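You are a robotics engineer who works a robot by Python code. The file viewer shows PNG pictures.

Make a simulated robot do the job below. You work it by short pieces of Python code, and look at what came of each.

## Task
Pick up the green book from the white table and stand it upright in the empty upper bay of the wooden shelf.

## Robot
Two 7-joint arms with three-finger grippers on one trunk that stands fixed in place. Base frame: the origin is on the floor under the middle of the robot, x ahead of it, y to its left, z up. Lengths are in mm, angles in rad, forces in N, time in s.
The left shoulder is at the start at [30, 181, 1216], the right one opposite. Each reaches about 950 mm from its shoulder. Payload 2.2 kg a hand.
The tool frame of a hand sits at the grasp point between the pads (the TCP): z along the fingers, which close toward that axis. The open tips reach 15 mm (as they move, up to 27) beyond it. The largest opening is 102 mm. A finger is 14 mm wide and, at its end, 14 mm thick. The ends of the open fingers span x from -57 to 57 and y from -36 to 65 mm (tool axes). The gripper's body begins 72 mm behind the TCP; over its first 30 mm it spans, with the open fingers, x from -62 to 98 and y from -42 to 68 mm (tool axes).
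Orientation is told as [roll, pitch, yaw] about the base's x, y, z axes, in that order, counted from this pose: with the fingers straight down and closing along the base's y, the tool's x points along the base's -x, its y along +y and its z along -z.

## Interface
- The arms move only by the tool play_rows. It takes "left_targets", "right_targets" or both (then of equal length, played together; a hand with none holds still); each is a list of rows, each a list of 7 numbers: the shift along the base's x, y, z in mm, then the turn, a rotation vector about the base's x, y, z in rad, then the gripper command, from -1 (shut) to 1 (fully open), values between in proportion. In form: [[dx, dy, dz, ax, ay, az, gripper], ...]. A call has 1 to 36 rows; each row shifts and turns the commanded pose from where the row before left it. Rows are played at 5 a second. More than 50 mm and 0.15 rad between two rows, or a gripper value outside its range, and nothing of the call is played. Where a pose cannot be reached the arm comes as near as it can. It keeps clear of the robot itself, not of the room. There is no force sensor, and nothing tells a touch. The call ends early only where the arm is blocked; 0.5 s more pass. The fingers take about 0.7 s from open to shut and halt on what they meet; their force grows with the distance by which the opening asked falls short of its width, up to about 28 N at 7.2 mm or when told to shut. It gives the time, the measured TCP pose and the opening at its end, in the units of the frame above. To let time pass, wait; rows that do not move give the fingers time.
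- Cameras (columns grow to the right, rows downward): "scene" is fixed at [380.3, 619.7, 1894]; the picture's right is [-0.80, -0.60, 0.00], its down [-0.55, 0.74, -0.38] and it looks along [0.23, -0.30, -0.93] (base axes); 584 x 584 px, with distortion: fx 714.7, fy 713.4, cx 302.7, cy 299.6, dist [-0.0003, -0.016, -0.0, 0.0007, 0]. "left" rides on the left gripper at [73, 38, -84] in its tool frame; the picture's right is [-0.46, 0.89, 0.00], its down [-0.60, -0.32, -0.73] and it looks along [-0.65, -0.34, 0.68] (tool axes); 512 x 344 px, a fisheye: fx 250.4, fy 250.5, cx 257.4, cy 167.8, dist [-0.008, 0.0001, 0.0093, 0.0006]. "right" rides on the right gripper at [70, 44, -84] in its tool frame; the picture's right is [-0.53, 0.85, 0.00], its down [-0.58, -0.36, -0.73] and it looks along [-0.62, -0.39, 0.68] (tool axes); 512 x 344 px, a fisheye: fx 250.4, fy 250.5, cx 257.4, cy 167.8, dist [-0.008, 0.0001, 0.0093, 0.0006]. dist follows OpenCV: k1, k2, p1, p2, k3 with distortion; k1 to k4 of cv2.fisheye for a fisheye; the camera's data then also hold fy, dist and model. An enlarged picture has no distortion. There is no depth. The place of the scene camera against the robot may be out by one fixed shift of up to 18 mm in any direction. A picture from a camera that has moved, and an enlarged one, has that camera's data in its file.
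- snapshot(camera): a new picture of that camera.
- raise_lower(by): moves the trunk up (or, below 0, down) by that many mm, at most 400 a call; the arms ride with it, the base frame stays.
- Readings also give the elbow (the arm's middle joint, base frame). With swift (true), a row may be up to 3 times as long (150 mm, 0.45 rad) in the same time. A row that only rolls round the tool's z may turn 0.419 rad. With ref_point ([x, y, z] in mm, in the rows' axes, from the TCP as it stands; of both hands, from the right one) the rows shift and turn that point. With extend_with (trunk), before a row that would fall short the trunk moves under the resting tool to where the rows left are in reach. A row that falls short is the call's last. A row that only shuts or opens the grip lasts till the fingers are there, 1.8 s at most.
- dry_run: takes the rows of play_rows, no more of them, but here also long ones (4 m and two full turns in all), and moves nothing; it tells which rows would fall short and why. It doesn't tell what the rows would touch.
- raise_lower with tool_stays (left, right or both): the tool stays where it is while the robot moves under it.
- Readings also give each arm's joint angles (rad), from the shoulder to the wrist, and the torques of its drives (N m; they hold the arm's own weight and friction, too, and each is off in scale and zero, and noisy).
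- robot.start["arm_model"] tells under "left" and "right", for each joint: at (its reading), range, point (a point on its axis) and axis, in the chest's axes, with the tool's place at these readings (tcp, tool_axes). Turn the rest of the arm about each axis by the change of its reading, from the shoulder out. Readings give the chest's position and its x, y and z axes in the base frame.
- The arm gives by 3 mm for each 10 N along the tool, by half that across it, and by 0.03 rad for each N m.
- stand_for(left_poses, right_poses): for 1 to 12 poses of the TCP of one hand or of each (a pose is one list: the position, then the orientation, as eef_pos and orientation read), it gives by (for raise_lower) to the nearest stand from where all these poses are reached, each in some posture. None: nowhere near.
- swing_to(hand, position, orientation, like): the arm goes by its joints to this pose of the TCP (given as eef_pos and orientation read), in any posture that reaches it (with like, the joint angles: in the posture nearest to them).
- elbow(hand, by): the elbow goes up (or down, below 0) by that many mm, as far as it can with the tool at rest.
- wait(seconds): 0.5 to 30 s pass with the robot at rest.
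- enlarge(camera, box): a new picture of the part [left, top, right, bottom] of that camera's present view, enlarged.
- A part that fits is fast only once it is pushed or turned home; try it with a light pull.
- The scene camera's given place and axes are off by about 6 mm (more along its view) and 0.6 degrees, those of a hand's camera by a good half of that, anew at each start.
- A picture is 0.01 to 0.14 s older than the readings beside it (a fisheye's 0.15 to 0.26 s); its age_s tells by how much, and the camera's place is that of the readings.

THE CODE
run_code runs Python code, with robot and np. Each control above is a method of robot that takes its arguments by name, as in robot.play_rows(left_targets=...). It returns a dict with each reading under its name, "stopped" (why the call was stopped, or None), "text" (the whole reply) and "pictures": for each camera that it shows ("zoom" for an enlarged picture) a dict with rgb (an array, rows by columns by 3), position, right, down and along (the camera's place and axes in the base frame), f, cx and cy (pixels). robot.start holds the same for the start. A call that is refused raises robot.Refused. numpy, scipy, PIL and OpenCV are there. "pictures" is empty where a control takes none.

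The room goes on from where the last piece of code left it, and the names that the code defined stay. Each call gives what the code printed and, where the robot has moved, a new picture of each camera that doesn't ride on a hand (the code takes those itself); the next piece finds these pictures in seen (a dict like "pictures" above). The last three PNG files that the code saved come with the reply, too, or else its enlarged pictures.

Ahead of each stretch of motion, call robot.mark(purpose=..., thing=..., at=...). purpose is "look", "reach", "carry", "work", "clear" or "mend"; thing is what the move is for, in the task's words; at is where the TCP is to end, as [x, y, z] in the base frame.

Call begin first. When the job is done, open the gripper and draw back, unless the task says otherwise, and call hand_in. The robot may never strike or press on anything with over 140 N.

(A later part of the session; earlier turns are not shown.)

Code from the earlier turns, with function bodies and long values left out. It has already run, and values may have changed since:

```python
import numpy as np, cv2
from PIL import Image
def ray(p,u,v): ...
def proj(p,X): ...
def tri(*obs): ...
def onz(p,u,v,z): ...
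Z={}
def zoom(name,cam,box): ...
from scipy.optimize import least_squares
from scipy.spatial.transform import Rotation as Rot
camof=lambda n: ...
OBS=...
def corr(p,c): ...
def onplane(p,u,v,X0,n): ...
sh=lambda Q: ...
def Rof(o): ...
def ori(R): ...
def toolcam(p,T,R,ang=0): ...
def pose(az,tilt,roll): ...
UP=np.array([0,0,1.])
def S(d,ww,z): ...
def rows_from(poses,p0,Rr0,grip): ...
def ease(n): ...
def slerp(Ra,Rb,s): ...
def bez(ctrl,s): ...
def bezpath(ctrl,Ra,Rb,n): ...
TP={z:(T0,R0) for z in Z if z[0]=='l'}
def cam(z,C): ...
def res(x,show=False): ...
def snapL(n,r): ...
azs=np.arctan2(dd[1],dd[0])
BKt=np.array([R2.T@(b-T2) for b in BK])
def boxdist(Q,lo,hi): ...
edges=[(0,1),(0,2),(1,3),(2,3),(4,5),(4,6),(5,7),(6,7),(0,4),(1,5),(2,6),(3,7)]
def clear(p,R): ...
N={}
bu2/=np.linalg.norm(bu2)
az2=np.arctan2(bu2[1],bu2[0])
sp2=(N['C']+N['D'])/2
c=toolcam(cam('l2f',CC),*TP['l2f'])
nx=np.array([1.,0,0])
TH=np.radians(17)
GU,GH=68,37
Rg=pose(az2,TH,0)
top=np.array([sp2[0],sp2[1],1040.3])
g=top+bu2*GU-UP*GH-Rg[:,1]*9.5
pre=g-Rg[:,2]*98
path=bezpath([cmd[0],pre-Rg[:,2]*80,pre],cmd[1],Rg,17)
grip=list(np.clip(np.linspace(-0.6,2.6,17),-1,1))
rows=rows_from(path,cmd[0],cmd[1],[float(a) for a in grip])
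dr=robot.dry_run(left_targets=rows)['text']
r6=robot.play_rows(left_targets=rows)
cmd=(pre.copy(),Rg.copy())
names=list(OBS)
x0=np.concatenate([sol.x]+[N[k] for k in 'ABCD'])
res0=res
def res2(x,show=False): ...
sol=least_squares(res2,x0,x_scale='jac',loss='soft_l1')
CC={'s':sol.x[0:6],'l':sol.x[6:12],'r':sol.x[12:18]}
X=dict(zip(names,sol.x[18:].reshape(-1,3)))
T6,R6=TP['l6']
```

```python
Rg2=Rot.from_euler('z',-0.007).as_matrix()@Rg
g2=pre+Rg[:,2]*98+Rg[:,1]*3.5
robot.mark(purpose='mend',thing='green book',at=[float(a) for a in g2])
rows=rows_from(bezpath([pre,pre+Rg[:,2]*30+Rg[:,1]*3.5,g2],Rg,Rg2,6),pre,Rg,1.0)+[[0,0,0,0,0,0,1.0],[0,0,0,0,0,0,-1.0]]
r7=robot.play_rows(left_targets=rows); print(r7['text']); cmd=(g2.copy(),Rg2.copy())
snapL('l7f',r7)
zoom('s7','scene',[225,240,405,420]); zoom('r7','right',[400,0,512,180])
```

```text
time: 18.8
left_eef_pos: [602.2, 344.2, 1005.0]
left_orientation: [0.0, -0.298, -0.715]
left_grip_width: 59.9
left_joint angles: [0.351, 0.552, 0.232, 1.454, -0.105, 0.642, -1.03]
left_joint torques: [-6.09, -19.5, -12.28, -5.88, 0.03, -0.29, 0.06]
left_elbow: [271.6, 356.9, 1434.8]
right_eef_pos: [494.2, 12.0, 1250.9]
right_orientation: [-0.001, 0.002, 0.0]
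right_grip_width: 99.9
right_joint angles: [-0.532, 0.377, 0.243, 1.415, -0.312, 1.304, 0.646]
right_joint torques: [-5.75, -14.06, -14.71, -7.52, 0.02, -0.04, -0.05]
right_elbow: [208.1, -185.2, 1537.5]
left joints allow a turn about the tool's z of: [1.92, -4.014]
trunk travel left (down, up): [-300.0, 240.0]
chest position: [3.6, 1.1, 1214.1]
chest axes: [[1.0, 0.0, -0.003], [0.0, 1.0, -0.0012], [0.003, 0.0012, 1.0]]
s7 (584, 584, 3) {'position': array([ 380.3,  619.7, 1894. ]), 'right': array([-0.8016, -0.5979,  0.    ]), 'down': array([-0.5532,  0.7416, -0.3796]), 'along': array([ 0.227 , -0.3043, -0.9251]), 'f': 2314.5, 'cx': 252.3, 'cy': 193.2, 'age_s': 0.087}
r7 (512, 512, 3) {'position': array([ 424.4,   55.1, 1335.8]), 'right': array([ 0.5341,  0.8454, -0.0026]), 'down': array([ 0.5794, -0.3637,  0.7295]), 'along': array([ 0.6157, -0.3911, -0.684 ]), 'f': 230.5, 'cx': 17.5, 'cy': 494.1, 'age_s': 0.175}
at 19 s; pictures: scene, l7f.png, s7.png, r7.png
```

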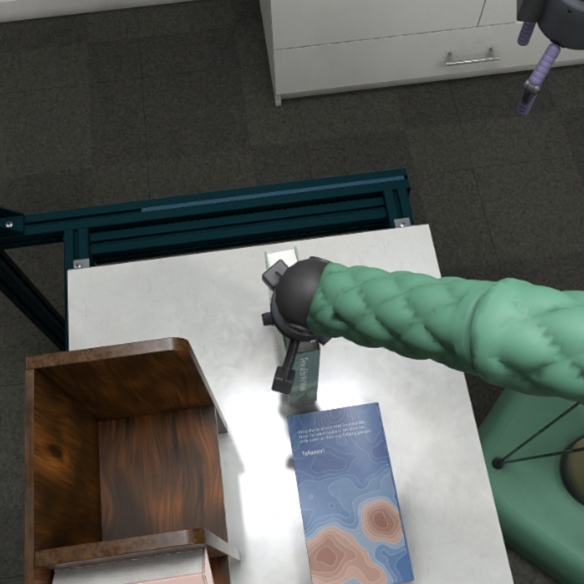

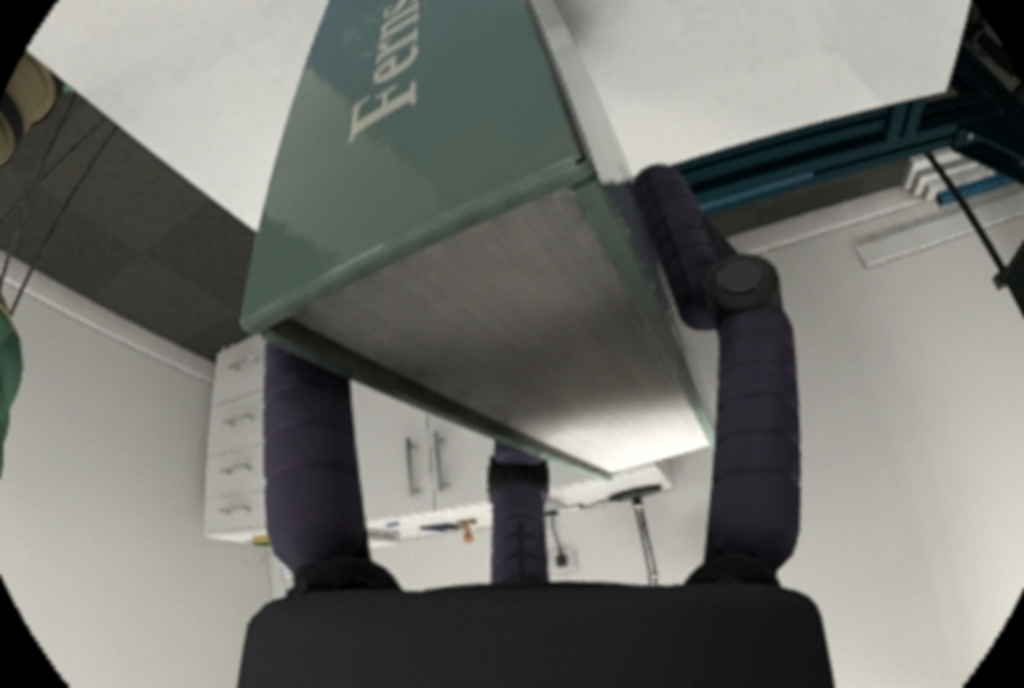

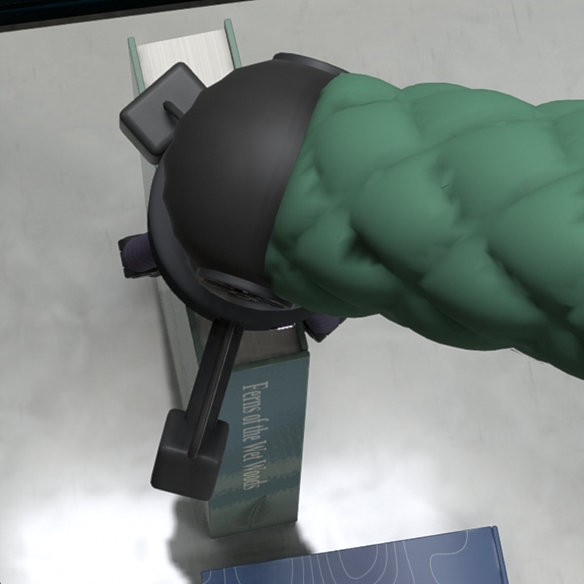

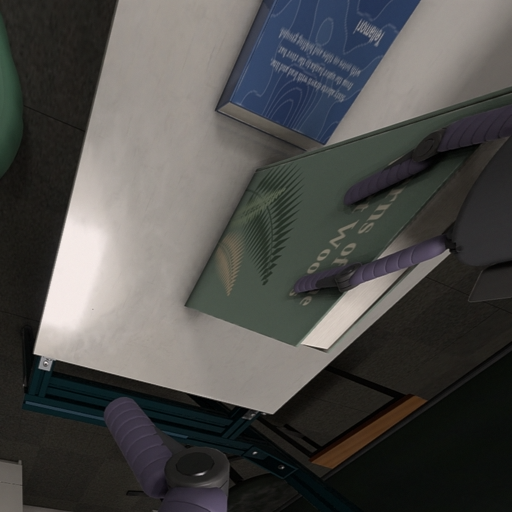

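```python
w=(X['V2']-X['S1']+X['V1']-X['S2']); w[2]=0; w/=np.linalg.norm(w); dd=np.array([w[1],-w[0],0]); O=X['S1'].copy(); O[2]=0
azs=np.arctan2(dd[1],dd[0])
T7,R7=TP['l7f']
BK=[X[k+'2'] for k in 'ABCD']; BK+=[b*[1,1,0]+[0,0,784.6] for b in BK]
BKt=np.array([R7.T@(b-T7) for b in BK]); print(BKt.round(1))
BE=np.concatenate([np.linspace(BKt[a],BKt[b],20) for a,b in edges])
Rp=pose(azs,TH,0)
zset=T7[2]+179.0
robot.mark(purpose='carry',thing='green book',at=[float(a) for a in S(68,81,zset)])
lift=g2+UP*60
rows=rows_from(bezpath([g2,lift],Rg2,Rg2,7),g2,Rg2,-1.0)
r8=robot.play_rows(left_targets=rows); print(r8['text']); cmd=(lift.copy(),Rg2.copy())
snapL('l8f',r8)
def shift(a,b,box):
    A=cv2.cvtColor(Z[a]['rgb'],cv2.COLOR_RGB2GRAY).astype(np.float32); B=cv2.cvtColor(Z[b]['rgb'],cv2.COLOR_RGB2GRAY).astype(np.float32)
    x0,y0,x1,y1=box; W=np.eye(2,3,dtype=np.float32)
    try:
        cc,W=cv2.findTransformECC(A[y0:y1,x0:x1],B[y0:y1,x0:x1],W,cv2.MOTION_TRANSLATION); return round(cc,3),W[:,2].round(2)
    except Exception as e: return 'fail'
print(shift('l7f','l8f',(170,5,220,75)),shift('l7f','l8f',(255,65,305,105)))
zoom('r8','right',[400,0,512,180])
```

```text
[[-90.5  31.7  -9.4]
 [-90.4 -11.2  -9.4]
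 [ 53.1  32.1 -53.9]
 [ 53.1 -11.5 -54.1]
 [-15.3  31.7 235.3]
 [-15.2 -11.2 235.2]
 [128.4  32.1 191.1]
 [128.4 -11.5 191.1]]
time: 20.6
left_eef_pos: [600.0, 346.0, 1065.1]
left_orientation: [0.001, -0.299, -0.717]
left_grip_width: 59.9
left_joint angles: [0.318, 0.469, 0.197, 1.47, -0.105, 0.745, -1.007]
left_joint torques: [-6.67, -20.91, -14.33, -7.89, 0.24, -0.19, 0.0]
left_elbow: [249.8, 346.6, 1465.7]
right_eef_pos: [494.3, 12.0, 1250.9]
right_orientation: [-0.001, 0.002, 0.0]
right_grip_width: 99.9
right_joint angles: [-0.532, 0.375, 0.243, 1.415, -0.312, 1.304, 0.646]
right_joint torques: [-6.12, -14.34, -14.81, -7.53, 0.07, -0.07, -0.02]
right_elbow: [208.9, -189.4, 1537.3]
left joints allow a turn about the tool's z of: [1.92, -4.014]
trunk travel left (down, up): [-300.0, 240.0]
chest position: [3.9, 1.2, 1214.1]
chest axes: [[1.0, 0.0, -0.0033], [0.0, 1.0, -0.0013], [0.0033, 0.0013, 1.0]]
(0.891, array([ 0.12, -0.16], dtype=float32)) (0.797, array([ -6.38, -18.18], dtype=float32))
r8 (512, 512, 3) {'position': array([ 424.4,   55.2, 1335.8]), 'right': array([ 0.534 ,  0.8454, -0.0027]), 'down': array([ 0.5795, -0.3636,  0.7294]), 'along': array([ 0.6156, -0.3911, -0.6841]), 'f': 230.5, 'cx': 17.5, 'cy': 494.1, 'age_s': 0.17}
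at 21 s; pictures: scene, l8f.png, r8.png
```

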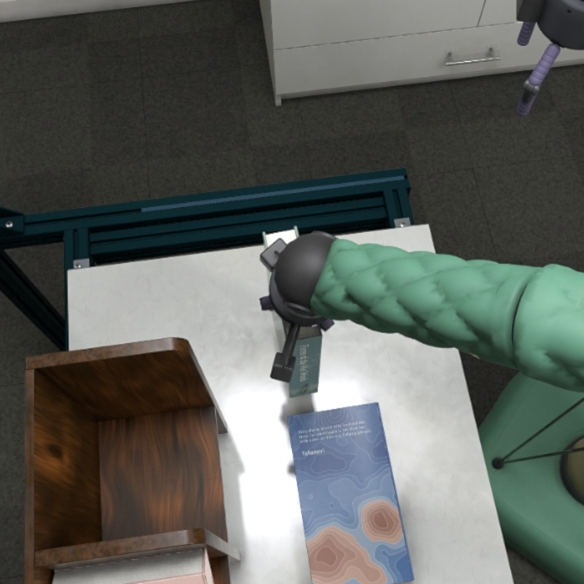

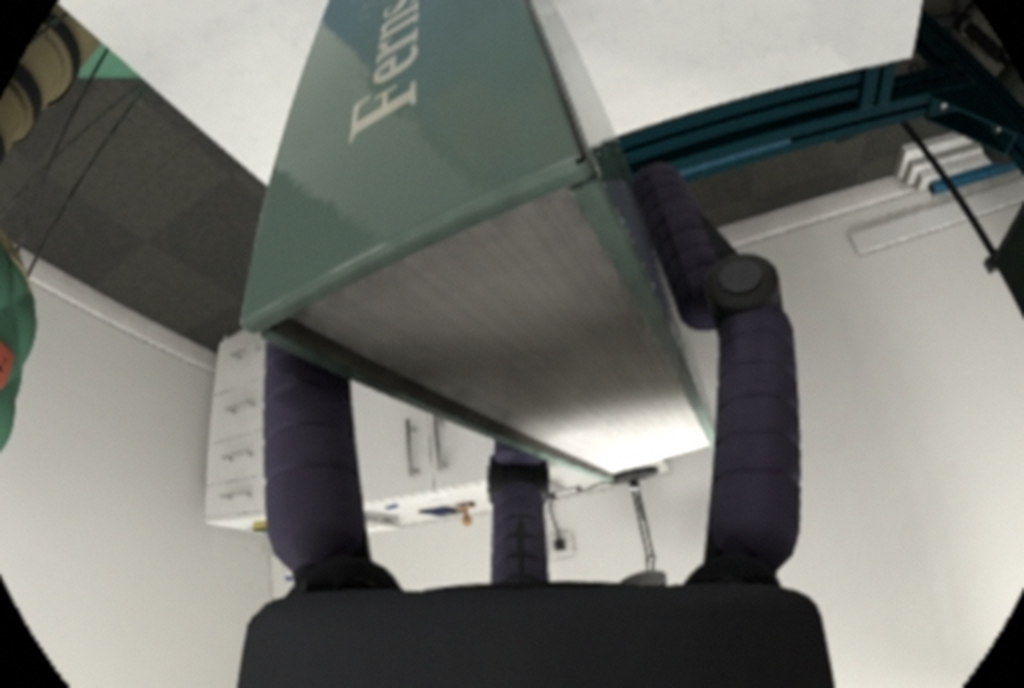

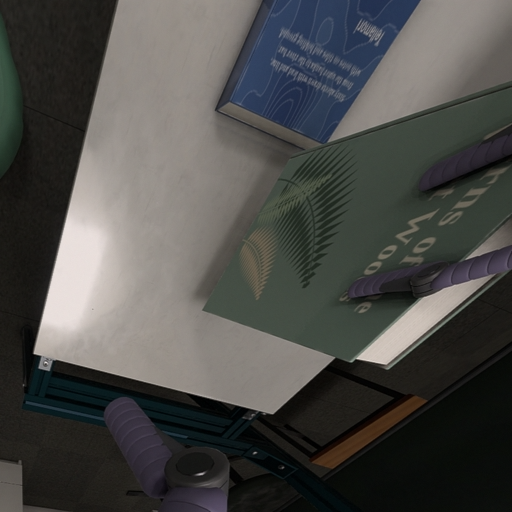

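```python
print(sh(lift))
front=S(-112,80.5,zset+24)
path=bezpath([lift,S(-132,-85,1150),S(-142,60,zset+24),front],Rg2,Rp,22)
print([min(clear(p,R)) for p,R in path])
rows=rows_from(path,lift,Rg2,-1.0)
print(max(np.linalg.norm(r[:3]) for r in rows),max(np.linalg.norm(r[3:6]) for r in rows))
dr=robot.dry_run(left_targets=rows)['text']; print(dr)
assert min(min(clear(p,R)) for p,R in path)>=20 and 'every row is in reach' in dr
r9=robot.play_rows(left_targets=rows); print(r9['text']); cmd=(front.copy(),Rp.copy()); print('want',front,ori(Rp))
snapL('l9f',r9); print(shift('l7f','l9f',(170,5,220,75)))
zoom('s9','scene',[130,324,390,584])
```

```text
[-128.8  -97.  1063.3]
[103, 104, 107, 110, 112, 114, 112, 107, 99, 85, 68, 52, 44, 43, 42, 42, 42, 42, 42, 40, 39, 38]
17.030549376317175 0.10481197164998671
every row is in reach
time: 25.5
left_eef_pos: [488.9, 484.1, 1207.1]
left_orientation: [-0.003, -0.294, 0.784]
left_grip_width: 59.9
left_joint angles: [0.384, 0.072, 0.195, 1.614, -0.541, 0.899, 0.625]
left_joint torques: [-3.59, -15.53, -13.39, -9.1, -0.48, -0.35, 0.03]
left_elbow: [121.5, 338.0, 1536.1]
right_eef_pos: [494.3, 12.0, 1250.9]
right_orientation: [-0.001, 0.002, 0.0]
right_grip_width: 99.9
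right_joint angles: [-0.531, 0.377, 0.241, 1.414, -0.312, 1.304, 0.644]
right_joint torques: [-5.86, -14.49, -15.03, -7.44, 0.06, 0.03, -0.05]
right_elbow: [208.1, -186.6, 1541.1]
left joints allow a turn about the tool's z of: [3.665, -2.269]
trunk travel left (down, up): [-300.0, 240.0]
chest position: [3.4, 1.5, 1214.1]
chest axes: [[1.0, 0.0, -0.0029], [0.0, 1.0, -0.0015], [0.0029, 0.0015, 1.0]]
want [ 490.38690385  483.29033676 1208.        ] [ 0.         -0.29670597  0.78510552]
(0.52, array([ 4.2 , -4.71], dtype=float32))
s9 (584, 584, 3) {'position': array([ 380.3,  619.7, 1894. ]), 'right': array([-0.8016, -0.5979,  0.    ]), 'down': array([-0.5532,  0.7416, -0.3796]), 'along': array([ 0.227 , -0.3043, -0.9251]), 'f': 1600.1, 'cx': 387.8, 'cy': -54.7, 'age_s': 0.098}
at 26 s; pictures: scene, l9f.png, s9.png
```

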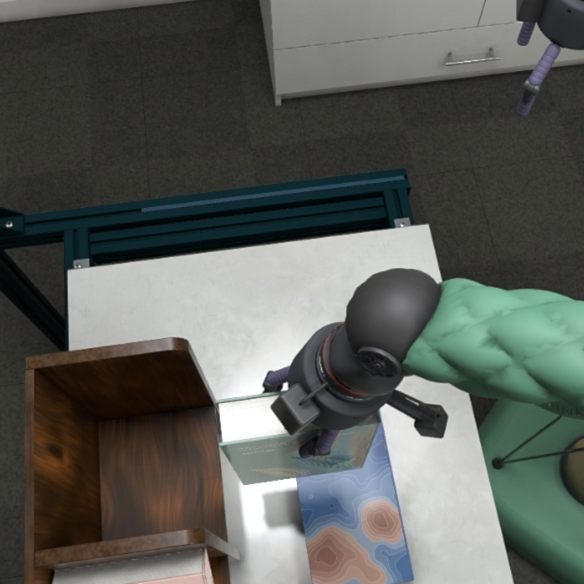

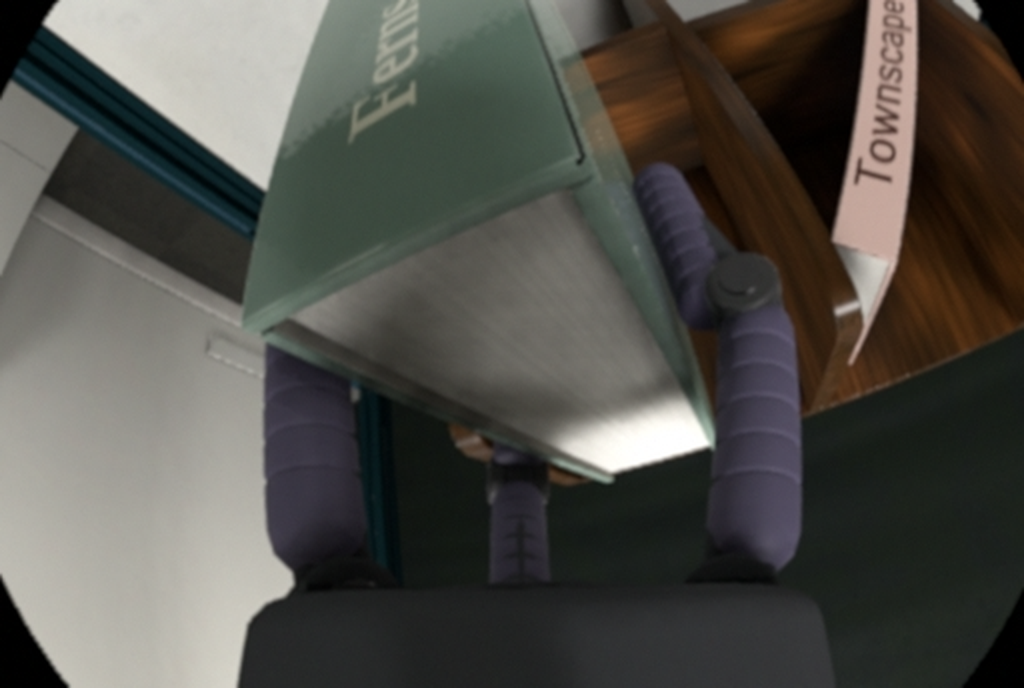

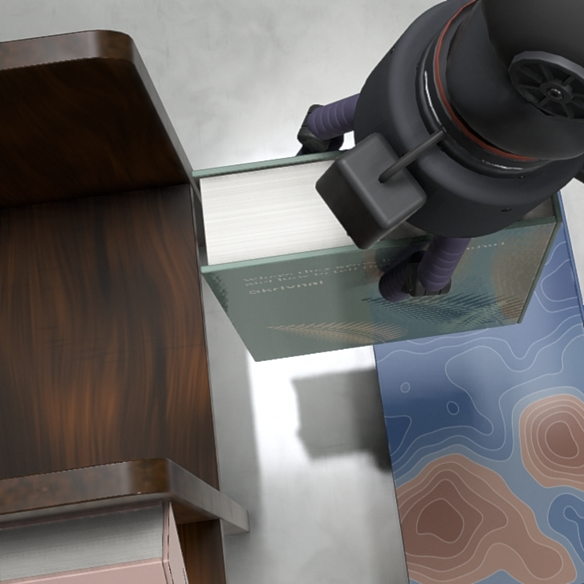

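```python
T9,R9=TP['l9f']; s=cam('s9',CC)
for k,n in enumerate('A B C D Ab Bb Cb Db'.split()):
    Q=R9@BKt[k]+T9; print(n,sh(Q),proj(s,Q).round(1))
for n,uv,k in(('A',(201,268),0),('B',(193,171),1),('C',(560,221),2),('Ab',(255,361),4),('Cb',(519,323),6)):
    Q=R9@BKt[k]+T9; print(n,'seen',sh(onz(s,*uv,Q[2])))
s=cam('s_shelf',CC); zb=X['S3'][2]
print('floor back',sh(onz(s,218,223,zb)),sh(onz(s,226,487,zb)),'front',sh(onz(s,474,190,zb)),sh(onz(s,500,488,zb)))
print('wall top',sh(onplane(s,76,107,O,w)),sh(onplane(s,78,511,X['V2'],w)))
a=np.concatenate([Z['l7f']['rgb'][0:260,100:380],Z['l9f']['rgb'][0:260,100:380]],1); Image.fromarray(a).resize((1120,520),Image.LANCZOS).save('cmp.png')
zoom('s9b','scene',[200,370,400,570])
```

```text
A [ -28.6  113.8 1242.3] [201.4 269.7]
B [ -28.7   70.9 1242.3] [192. 169.]
C [-178.9  114.5 1243.2] [560.7 219.6]
D [-179.    70.8 1243.6] [542.4 119.2]
Ab [-29.6 113.  986.3] [255.1 357.9]
Bb [-29.8  70.1 986.4] [247.2 281.7]
Cb [-179.9  113.8  986.9] [519.8 320.5]
Db [-180.    70.1  987. ] [506.9 244.2]
A seen [ -28.4  113.  1242.3]
B seen [ -29.    71.7 1242.3]
C seen [-178.5  115.1 1243.2]
Ab seen [-29.3 114.7 986.3]
Cb seen [-179.2  115.1  986.9]
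floor back [155.    1.  963.5] [155.3 154.1 963.5] front [-4.000e-01  2.700e+00  9.635e+02] [  1.2 176.6 963.5]
wall top [ 157.2    0.  1199.6] [ 157.3  179.6 1195.8]
s9b (584, 584, 3) {'position': array([ 380.3,  619.7, 1894. ]), 'right': array([-0.8016, -0.5979,  0.    ]), 'down': array([-0.5532,  0.7416, -0.3796]), 'along': array([ 0.227 , -0.3043, -0.9251]), 'f': 2080.2, 'cx': 299.9, 'cy': -205.2, 'age_s': 0.098}
at 26 s; pictures: cmp.png, s9b.png
```

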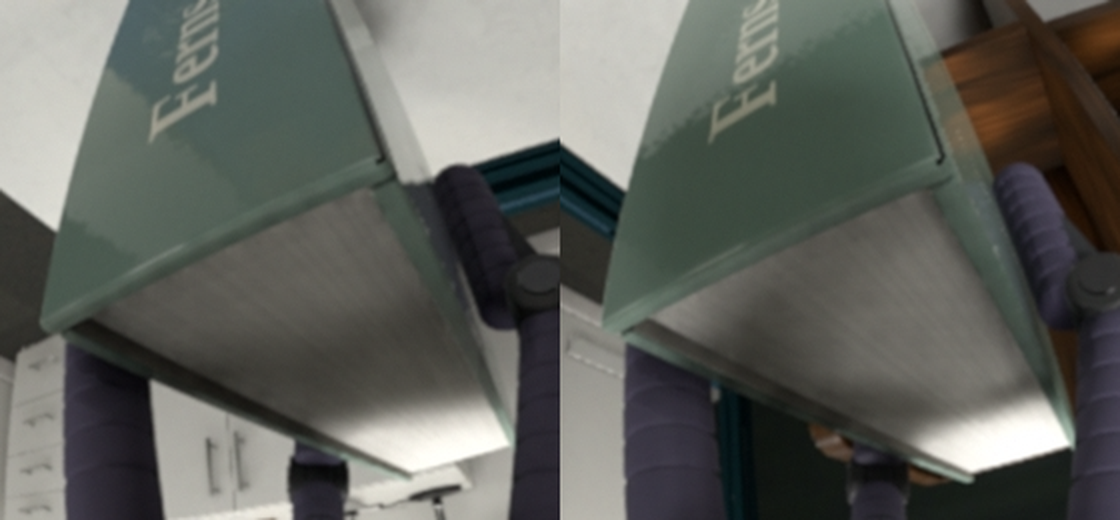

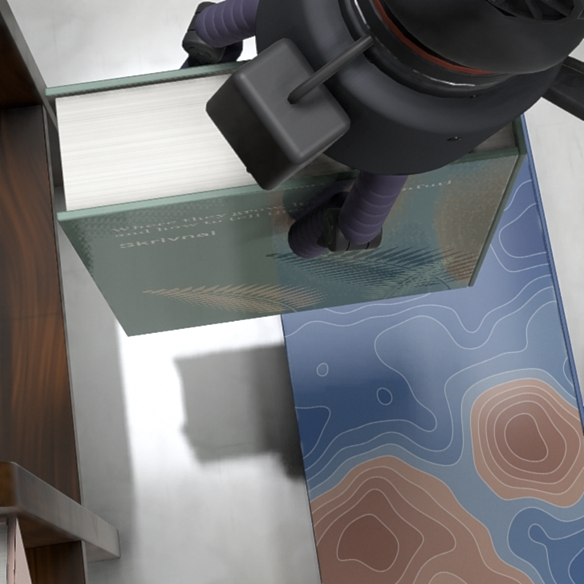

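```python
place=front+dd*179.5-w*1.5-UP*23.5
robot.mark(purpose='carry',thing='green book',at=[float(a) for a in place])
above=place+UP*14
pathA=bezpath([front,front+dd*150,above+UP*6,above],Rp,Rp,12)[:-1]
pathB=[(place+UP*h,Rp) for h in(12,8,4.5,2,0.5,0)]
path=pathA+pathB
print([sh(p).tolist() for p,R in path])
rows=rows_from(path,front,Rp,-1.0)
dr=robot.dry_run(left_targets=rows)['text']; print(dr); assert 'every row is in reach' in dr
r10=robot.play_rows(left_targets=rows); print(r10['text']); cmd=(place.copy(),Rp.copy()); print('want',place,ori(Rp))
snapL('l10f',r10)
T10,R10=TP['l10f']
zoom('s10','scene',[10,330,260,580]); s=cam('s10',CC)
for k,n in enumerate('A B C D Ab Bb Cb Db'.split()):
    Q=R10@BKt[k]+T10; print(n,sh(Q),proj(s,Q).round(1))
```

```text
[[-108.7, 80.5, 1208.0], [-99.2, 80.5, 1208.0], [-84.6, 80.5, 1208.0], [-65.8, 80.4, 1207.9], [-44.3, 80.4, 1207.7], [-21.4, 80.3, 1207.4], [1.6, 80.1, 1206.9], [23.1, 79.9, 1206.1], [41.8, 79.6, 1205.0], [56.3, 79.3, 1203.3], [65.4, 79.1, 1200.9], [67.5, 79.0, 1196.5], [67.5, 79.0, 1192.5], [67.5, 79.0, 1189.0], [67.5, 79.0, 1186.5], [67.5, 79.0, 1185.0], [67.5, 79.0, 1184.5]]
every row is in reach
time: 29.9
left_eef_pos: [614.9, 608.1, 1186.1]
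left_orientation: [-0.005, -0.295, 0.792]
left_grip_width: 59.9
left_joint angles: [0.496, 0.663, 0.003, 0.897, -0.408, 1.127, 0.349]
left_joint torques: [-6.4, -25.31, -15.98, -9.5, -0.46, -0.5, 0.04]
left_elbow: [259.3, 393.2, 1429.6]
right_eef_pos: [494.4, 12.0, 1250.9]
right_orientation: [-0.001, 0.002, 0.0]
right_grip_width: 99.9
right_joint angles: [-0.531, 0.374, 0.243, 1.417, -0.312, 1.304, 0.644]
right_joint torques: [-5.86, -13.95, -14.99, -7.53, 0.05, 0.01, -0.04]
right_elbow: [209.9, -190.3, 1541.7]
left joints allow a turn about the tool's z of: [3.316, -2.618]
trunk travel left (down, up): [-300.0, 240.0]
chest position: [3.8, 3.9, 1214.7]
chest axes: [[1.0, 0.0, -0.0035], [0.0, 1.0, -0.002], [0.0035, 0.002, 1.0]]
want [ 618.41005917  609.11788423 1184.5       ] [ 0.         -0.29670597  0.78510552]
s10 (584, 584, 3) {'position': array([ 380.3,  619.7, 1894. ]), 'right': array([-0.8016, -0.5979,  0.    ]), 'down': array([-0.5532,  0.7416, -0.3796]), 'along': array([ 0.227 , -0.3043, -0.9251]), 'f': 1661.9, 'cx': 682.9, 'cy': -70.9, 'age_s': 0.1}
A [ 147.9  113.1 1221.3] [ 60.1 336.6]
B [ 148.1   70.2 1221.4] [ 59.8 232.2]
C [  -2.4  112.7 1222.1] [430.8 282.2]
D [  -2.2   69.  1222.5] [421.5 178.2]
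Ab [147.2 111.9 965.3] [226.5 407.9]
Bb [147.3  69.  965.5] [223.4 328.9]
Cb [ -3.2 111.5 965.7] [500.2 367.1]
Db [ -2.9  67.8 966. ] [492.  288.2]
at 30 s; pictures: scene, l10f.png, s10.png
```

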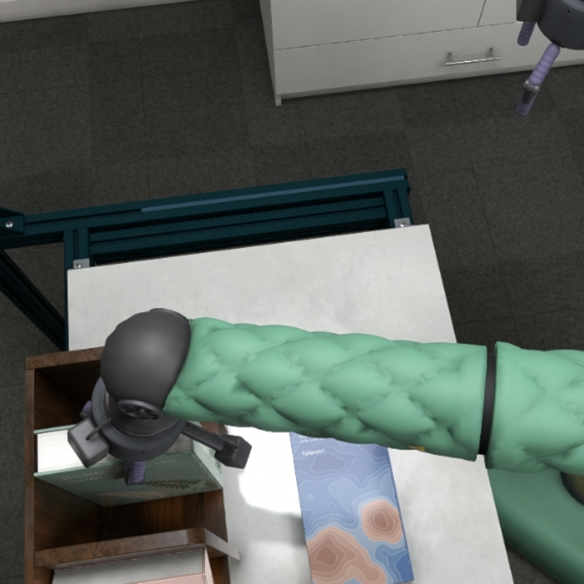

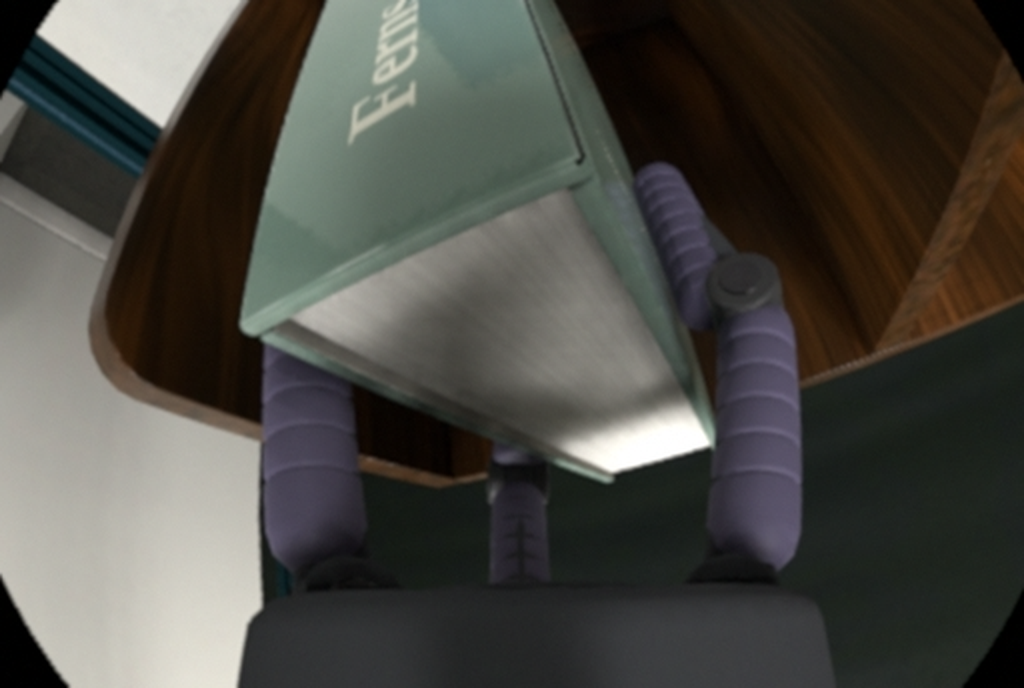

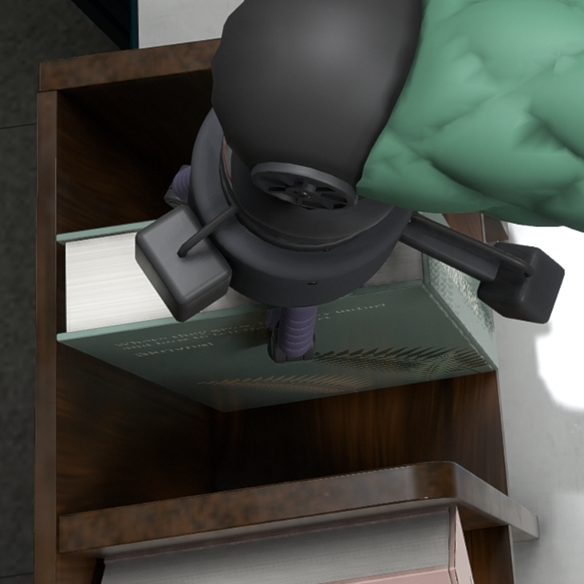

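```python
seat=place-UP*2
out=seat-Rp[:,2]*115-dd*95
robot.mark(purpose='carry',thing='green book',at=[float(a) for a in seat])
rows=[[0,0,-2,0,0,0,-1.0],[0,0,0,0,0,0,-1.0]]
ra=robot.play_rows(left_targets=rows); print(ra['left_eef_pos'],ra['left_grip_width'],ra['left_joint torques'])
robot.mark(purpose='clear',thing='green book',at=[float(a) for a in out])
assert ra['left_grip_width']>55
rb=robot.play_rows(left_targets=[[0,0,0,0,0,0,0.4],[0,0,0,0,0,0,0.9]]); print(rb['text']); cmd=(seat.copy(),Rp.copy())
snapL('l11f',rb)
zoom('s11','scene',[10,330,260,580])
```

```text
[615.0, 607.9, 1185.6] 59.9 [-5.96, -24.28, -15.46, -8.85, -0.37, -0.45, 0.02]
time: 31.6
left_eef_pos: [616.1, 607.7, 1183.7]
left_orientation: [-0.002, -0.297, 0.793]
left_grip_width: 94.3
left_joint angles: [0.496, 0.665, 0.007, 0.899, -0.408, 1.122, 0.351]
left_joint torques: [-5.92, -22.77, -14.9, -8.79, -0.28, -0.23, 0.04]
left_elbow: [257.7, 392.5, 1425.8]
right_eef_pos: [494.3, 12.0, 1250.9]
right_orientation: [-0.001, 0.002, 0.0]
right_grip_width: 99.9
right_joint angles: [-0.531, 0.374, 0.243, 1.417, -0.312, 1.304, 0.644]
right_joint torques: [-5.81, -13.75, -14.87, -7.6, 0.06, -0.09, -0.11]
right_elbow: [209.5, -188.2, 1535.8]
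left joints allow a turn about the tool's z of: [3.316, -2.618]
trunk travel left (down, up): [-300.0, 240.0]
chest position: [3.6, 3.7, 1214.7]
chest axes: [[1.0, 0.0, -0.0033], [0.0, 1.0, -0.0018], [0.0033, 0.0018, 1.0]]
s11 (584, 584, 3) {'position': array([ 380.3,  619.7, 1894. ]), 'right': array([-0.8016, -0.5979,  0.    ]), 'down': array([-0.5532,  0.7416, -0.3796]), 'along': array([ 0.227 , -0.3043, -0.9251]), 'f': 1661.9, 'cx': 682.9, 'cy': -70.9, 'age_s': 0.111}
at 32 s; pictures: scene, l11f.png, s11.png
```

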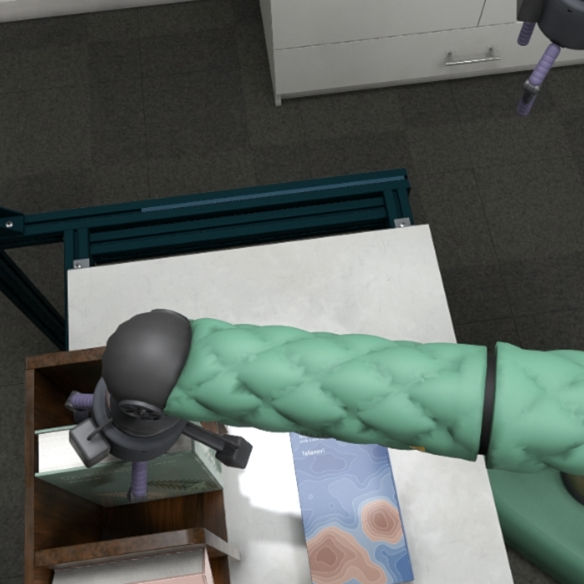

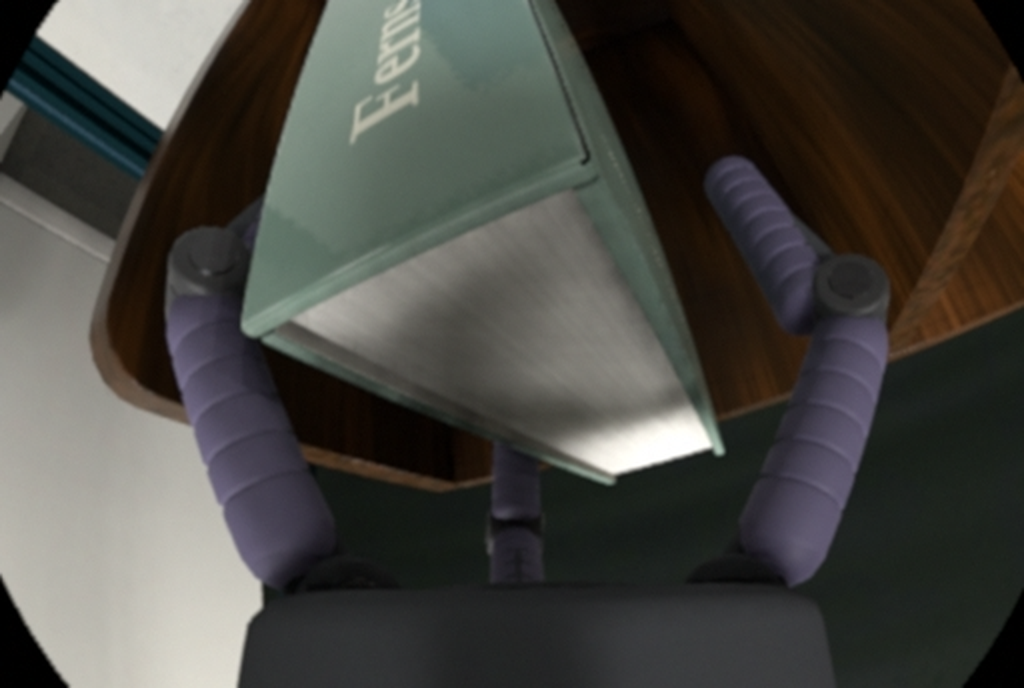

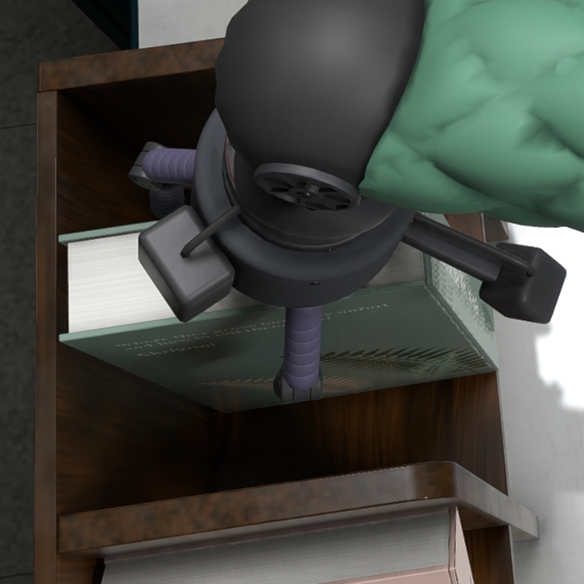

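```python
out=seat+UP*95-dd*180
robot.mark(purpose='clear',thing='green book',at=[float(a) for a in out])
path=bezpath([seat,seat-Rp[:,2]*85,out],Rp,Rp,11)
rows=rows_from(path,seat,Rp,[0.9]*5+[1.0]*6)
dr=robot.dry_run(left_targets=rows)['text']; print(dr); assert 'every row is in reach' in dr
r12=robot.play_rows(left_targets=rows); print(r12['text']); cmd=(out.copy(),Rp.copy())
snapL('l12f',r12)
zoom('s12','scene',[10,330,260,580]); zoom('l12','left',[170,0,400,200]); TP['l12']=TP['l12f']
```

```text
every row is in reach
time: 34.6
left_eef_pos: [489.5, 480.5, 1278.4]
left_orientation: [-0.003, -0.297, 0.792]
left_grip_width: 99.8
left_joint angles: [0.325, 0.051, 0.141, 1.522, -0.51, 1.07, 0.593]
left_joint torques: [-2.67, -13.71, -11.54, -8.28, -0.34, -0.29, 0.0]
left_elbow: [106.2, 332.7, 1548.9]
right_eef_pos: [494.2, 12.0, 1250.9]
right_orientation: [-0.001, 0.002, 0.0]
right_grip_width: 99.9
right_joint angles: [-0.531, 0.377, 0.241, 1.414, -0.312, 1.304, 0.644]
right_joint torques: [-5.91, -14.6, -14.84, -7.62, 0.04, -0.01, -0.05]
right_elbow: [209.6, -188.6, 1535.7]
left joints allow a turn about the tool's z of: [3.491, -2.269]
trunk travel left (down, up): [-300.0, 240.0]
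chest position: [4.0, 1.4, 1213.7]
chest axes: [[1.0, 0.0, -0.0027], [0.0, 1.0, -0.0014], [0.0027, 0.0014, 1.0]]
s12 (584, 584, 3) {'position': array([ 380.3,  619.7, 1894. ]), 'right': array([-0.8016, -0.5979,  0.    ]), 'down': array([-0.5532,  0.7416, -0.3796]), 'along': array([ 0.227 , -0.3043, -0.9251]), 'f': 1661.9, 'cx': 682.9, 'cy': -70.9, 'age_s': 0.085}
l12 (512, 512, 3) {'position': array([ 394.9,  439.5, 1337.3]), 'right': array([-0.3167,  0.9392,  0.1325]), 'down': array([0.4778, 0.0373, 0.8777]), 'along': array([ 0.8193,  0.3413, -0.4606]), 'f': 419.1, 'cx': 183.0, 'cy': 418.6, 'age_s': 0.241}
at 35 s; pictures: scene, l12f.png, s12.png, l12.png
```

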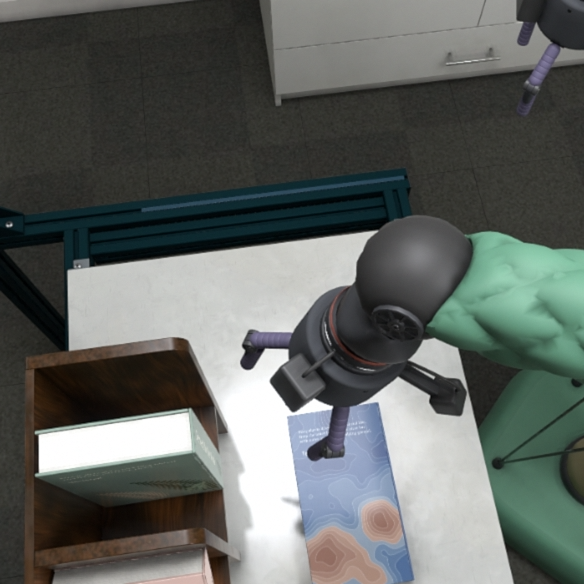

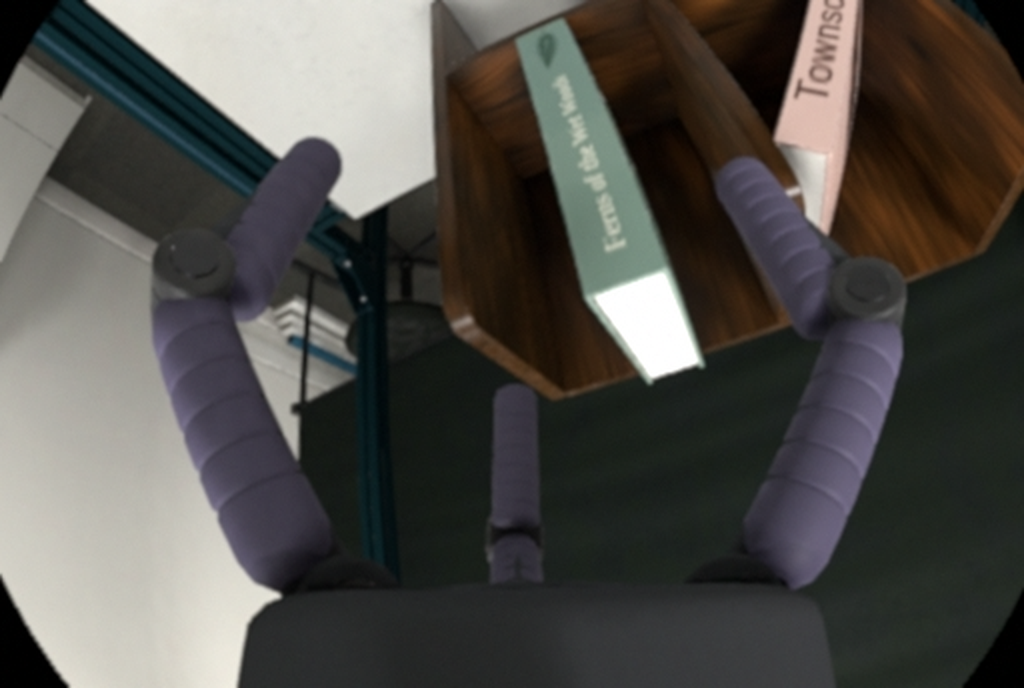

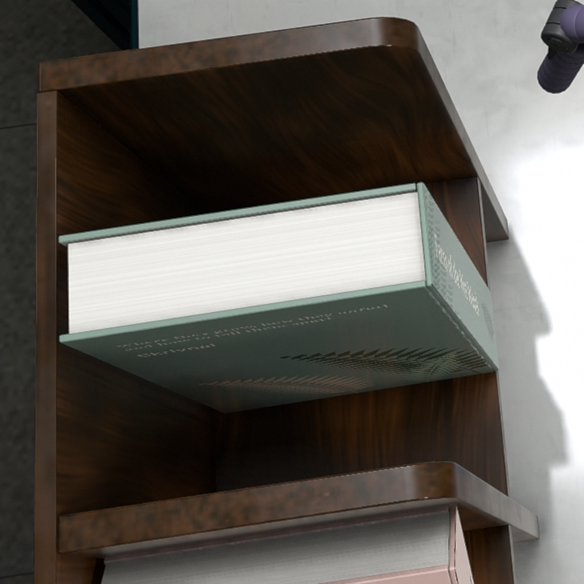

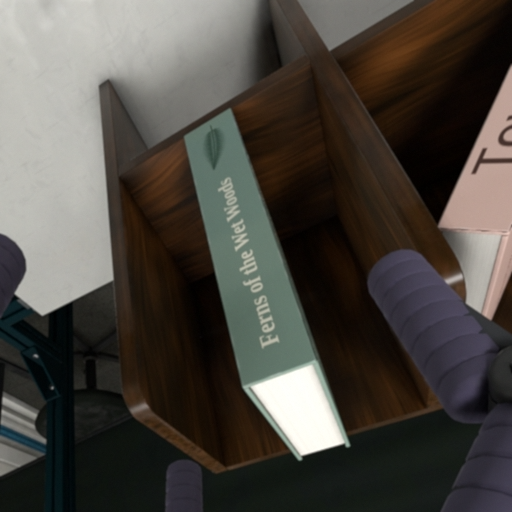

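```python
s,l=cam('s12',CC),cam('l12',CC)
for n,a,b in(('A',(59,339),(349,446)),('B',(59,236),(300,460)),('C',(432,285),(318,359)),('D',(423,182),(242,387)),('Cb',(497,370),(230,108)),('Db',(491,292),(184,136))):
    Q,e=tri((s,)+a,(l,)+b); print(n,sh(Q),e)
s=cam('scene',CC)
for a,b in(((289,414),(288.3,416.5)),((379.5,401.3),(378.6,403.3)),((412.5,578.5),(413.5,580.5))): print(np.linalg.norm(onz(s,*a,811)-onz(s,*b,811)).round(1))
```

```text
A [ 149.4  113.  1218.8] [0.5, 0.5]
B [ 149.3   70.6 1219.1] [0.4, 0.4]
C [  -2.3  112.9 1218.1] [0.2, 0.2]
D [  -2.2   68.9 1218.5] [0.8, 0.8]
Cb [-5.000e-01  1.113e+02  9.580e+02] [0.3, 0.3]
Db [ -1.5  68.4 960.4] [0.4, 0.4]
4.1
3.6
2.9
at 35 s; pictures: none, as the robot has not moved
```

Request:
hand_in()

```text
Handed in.
```

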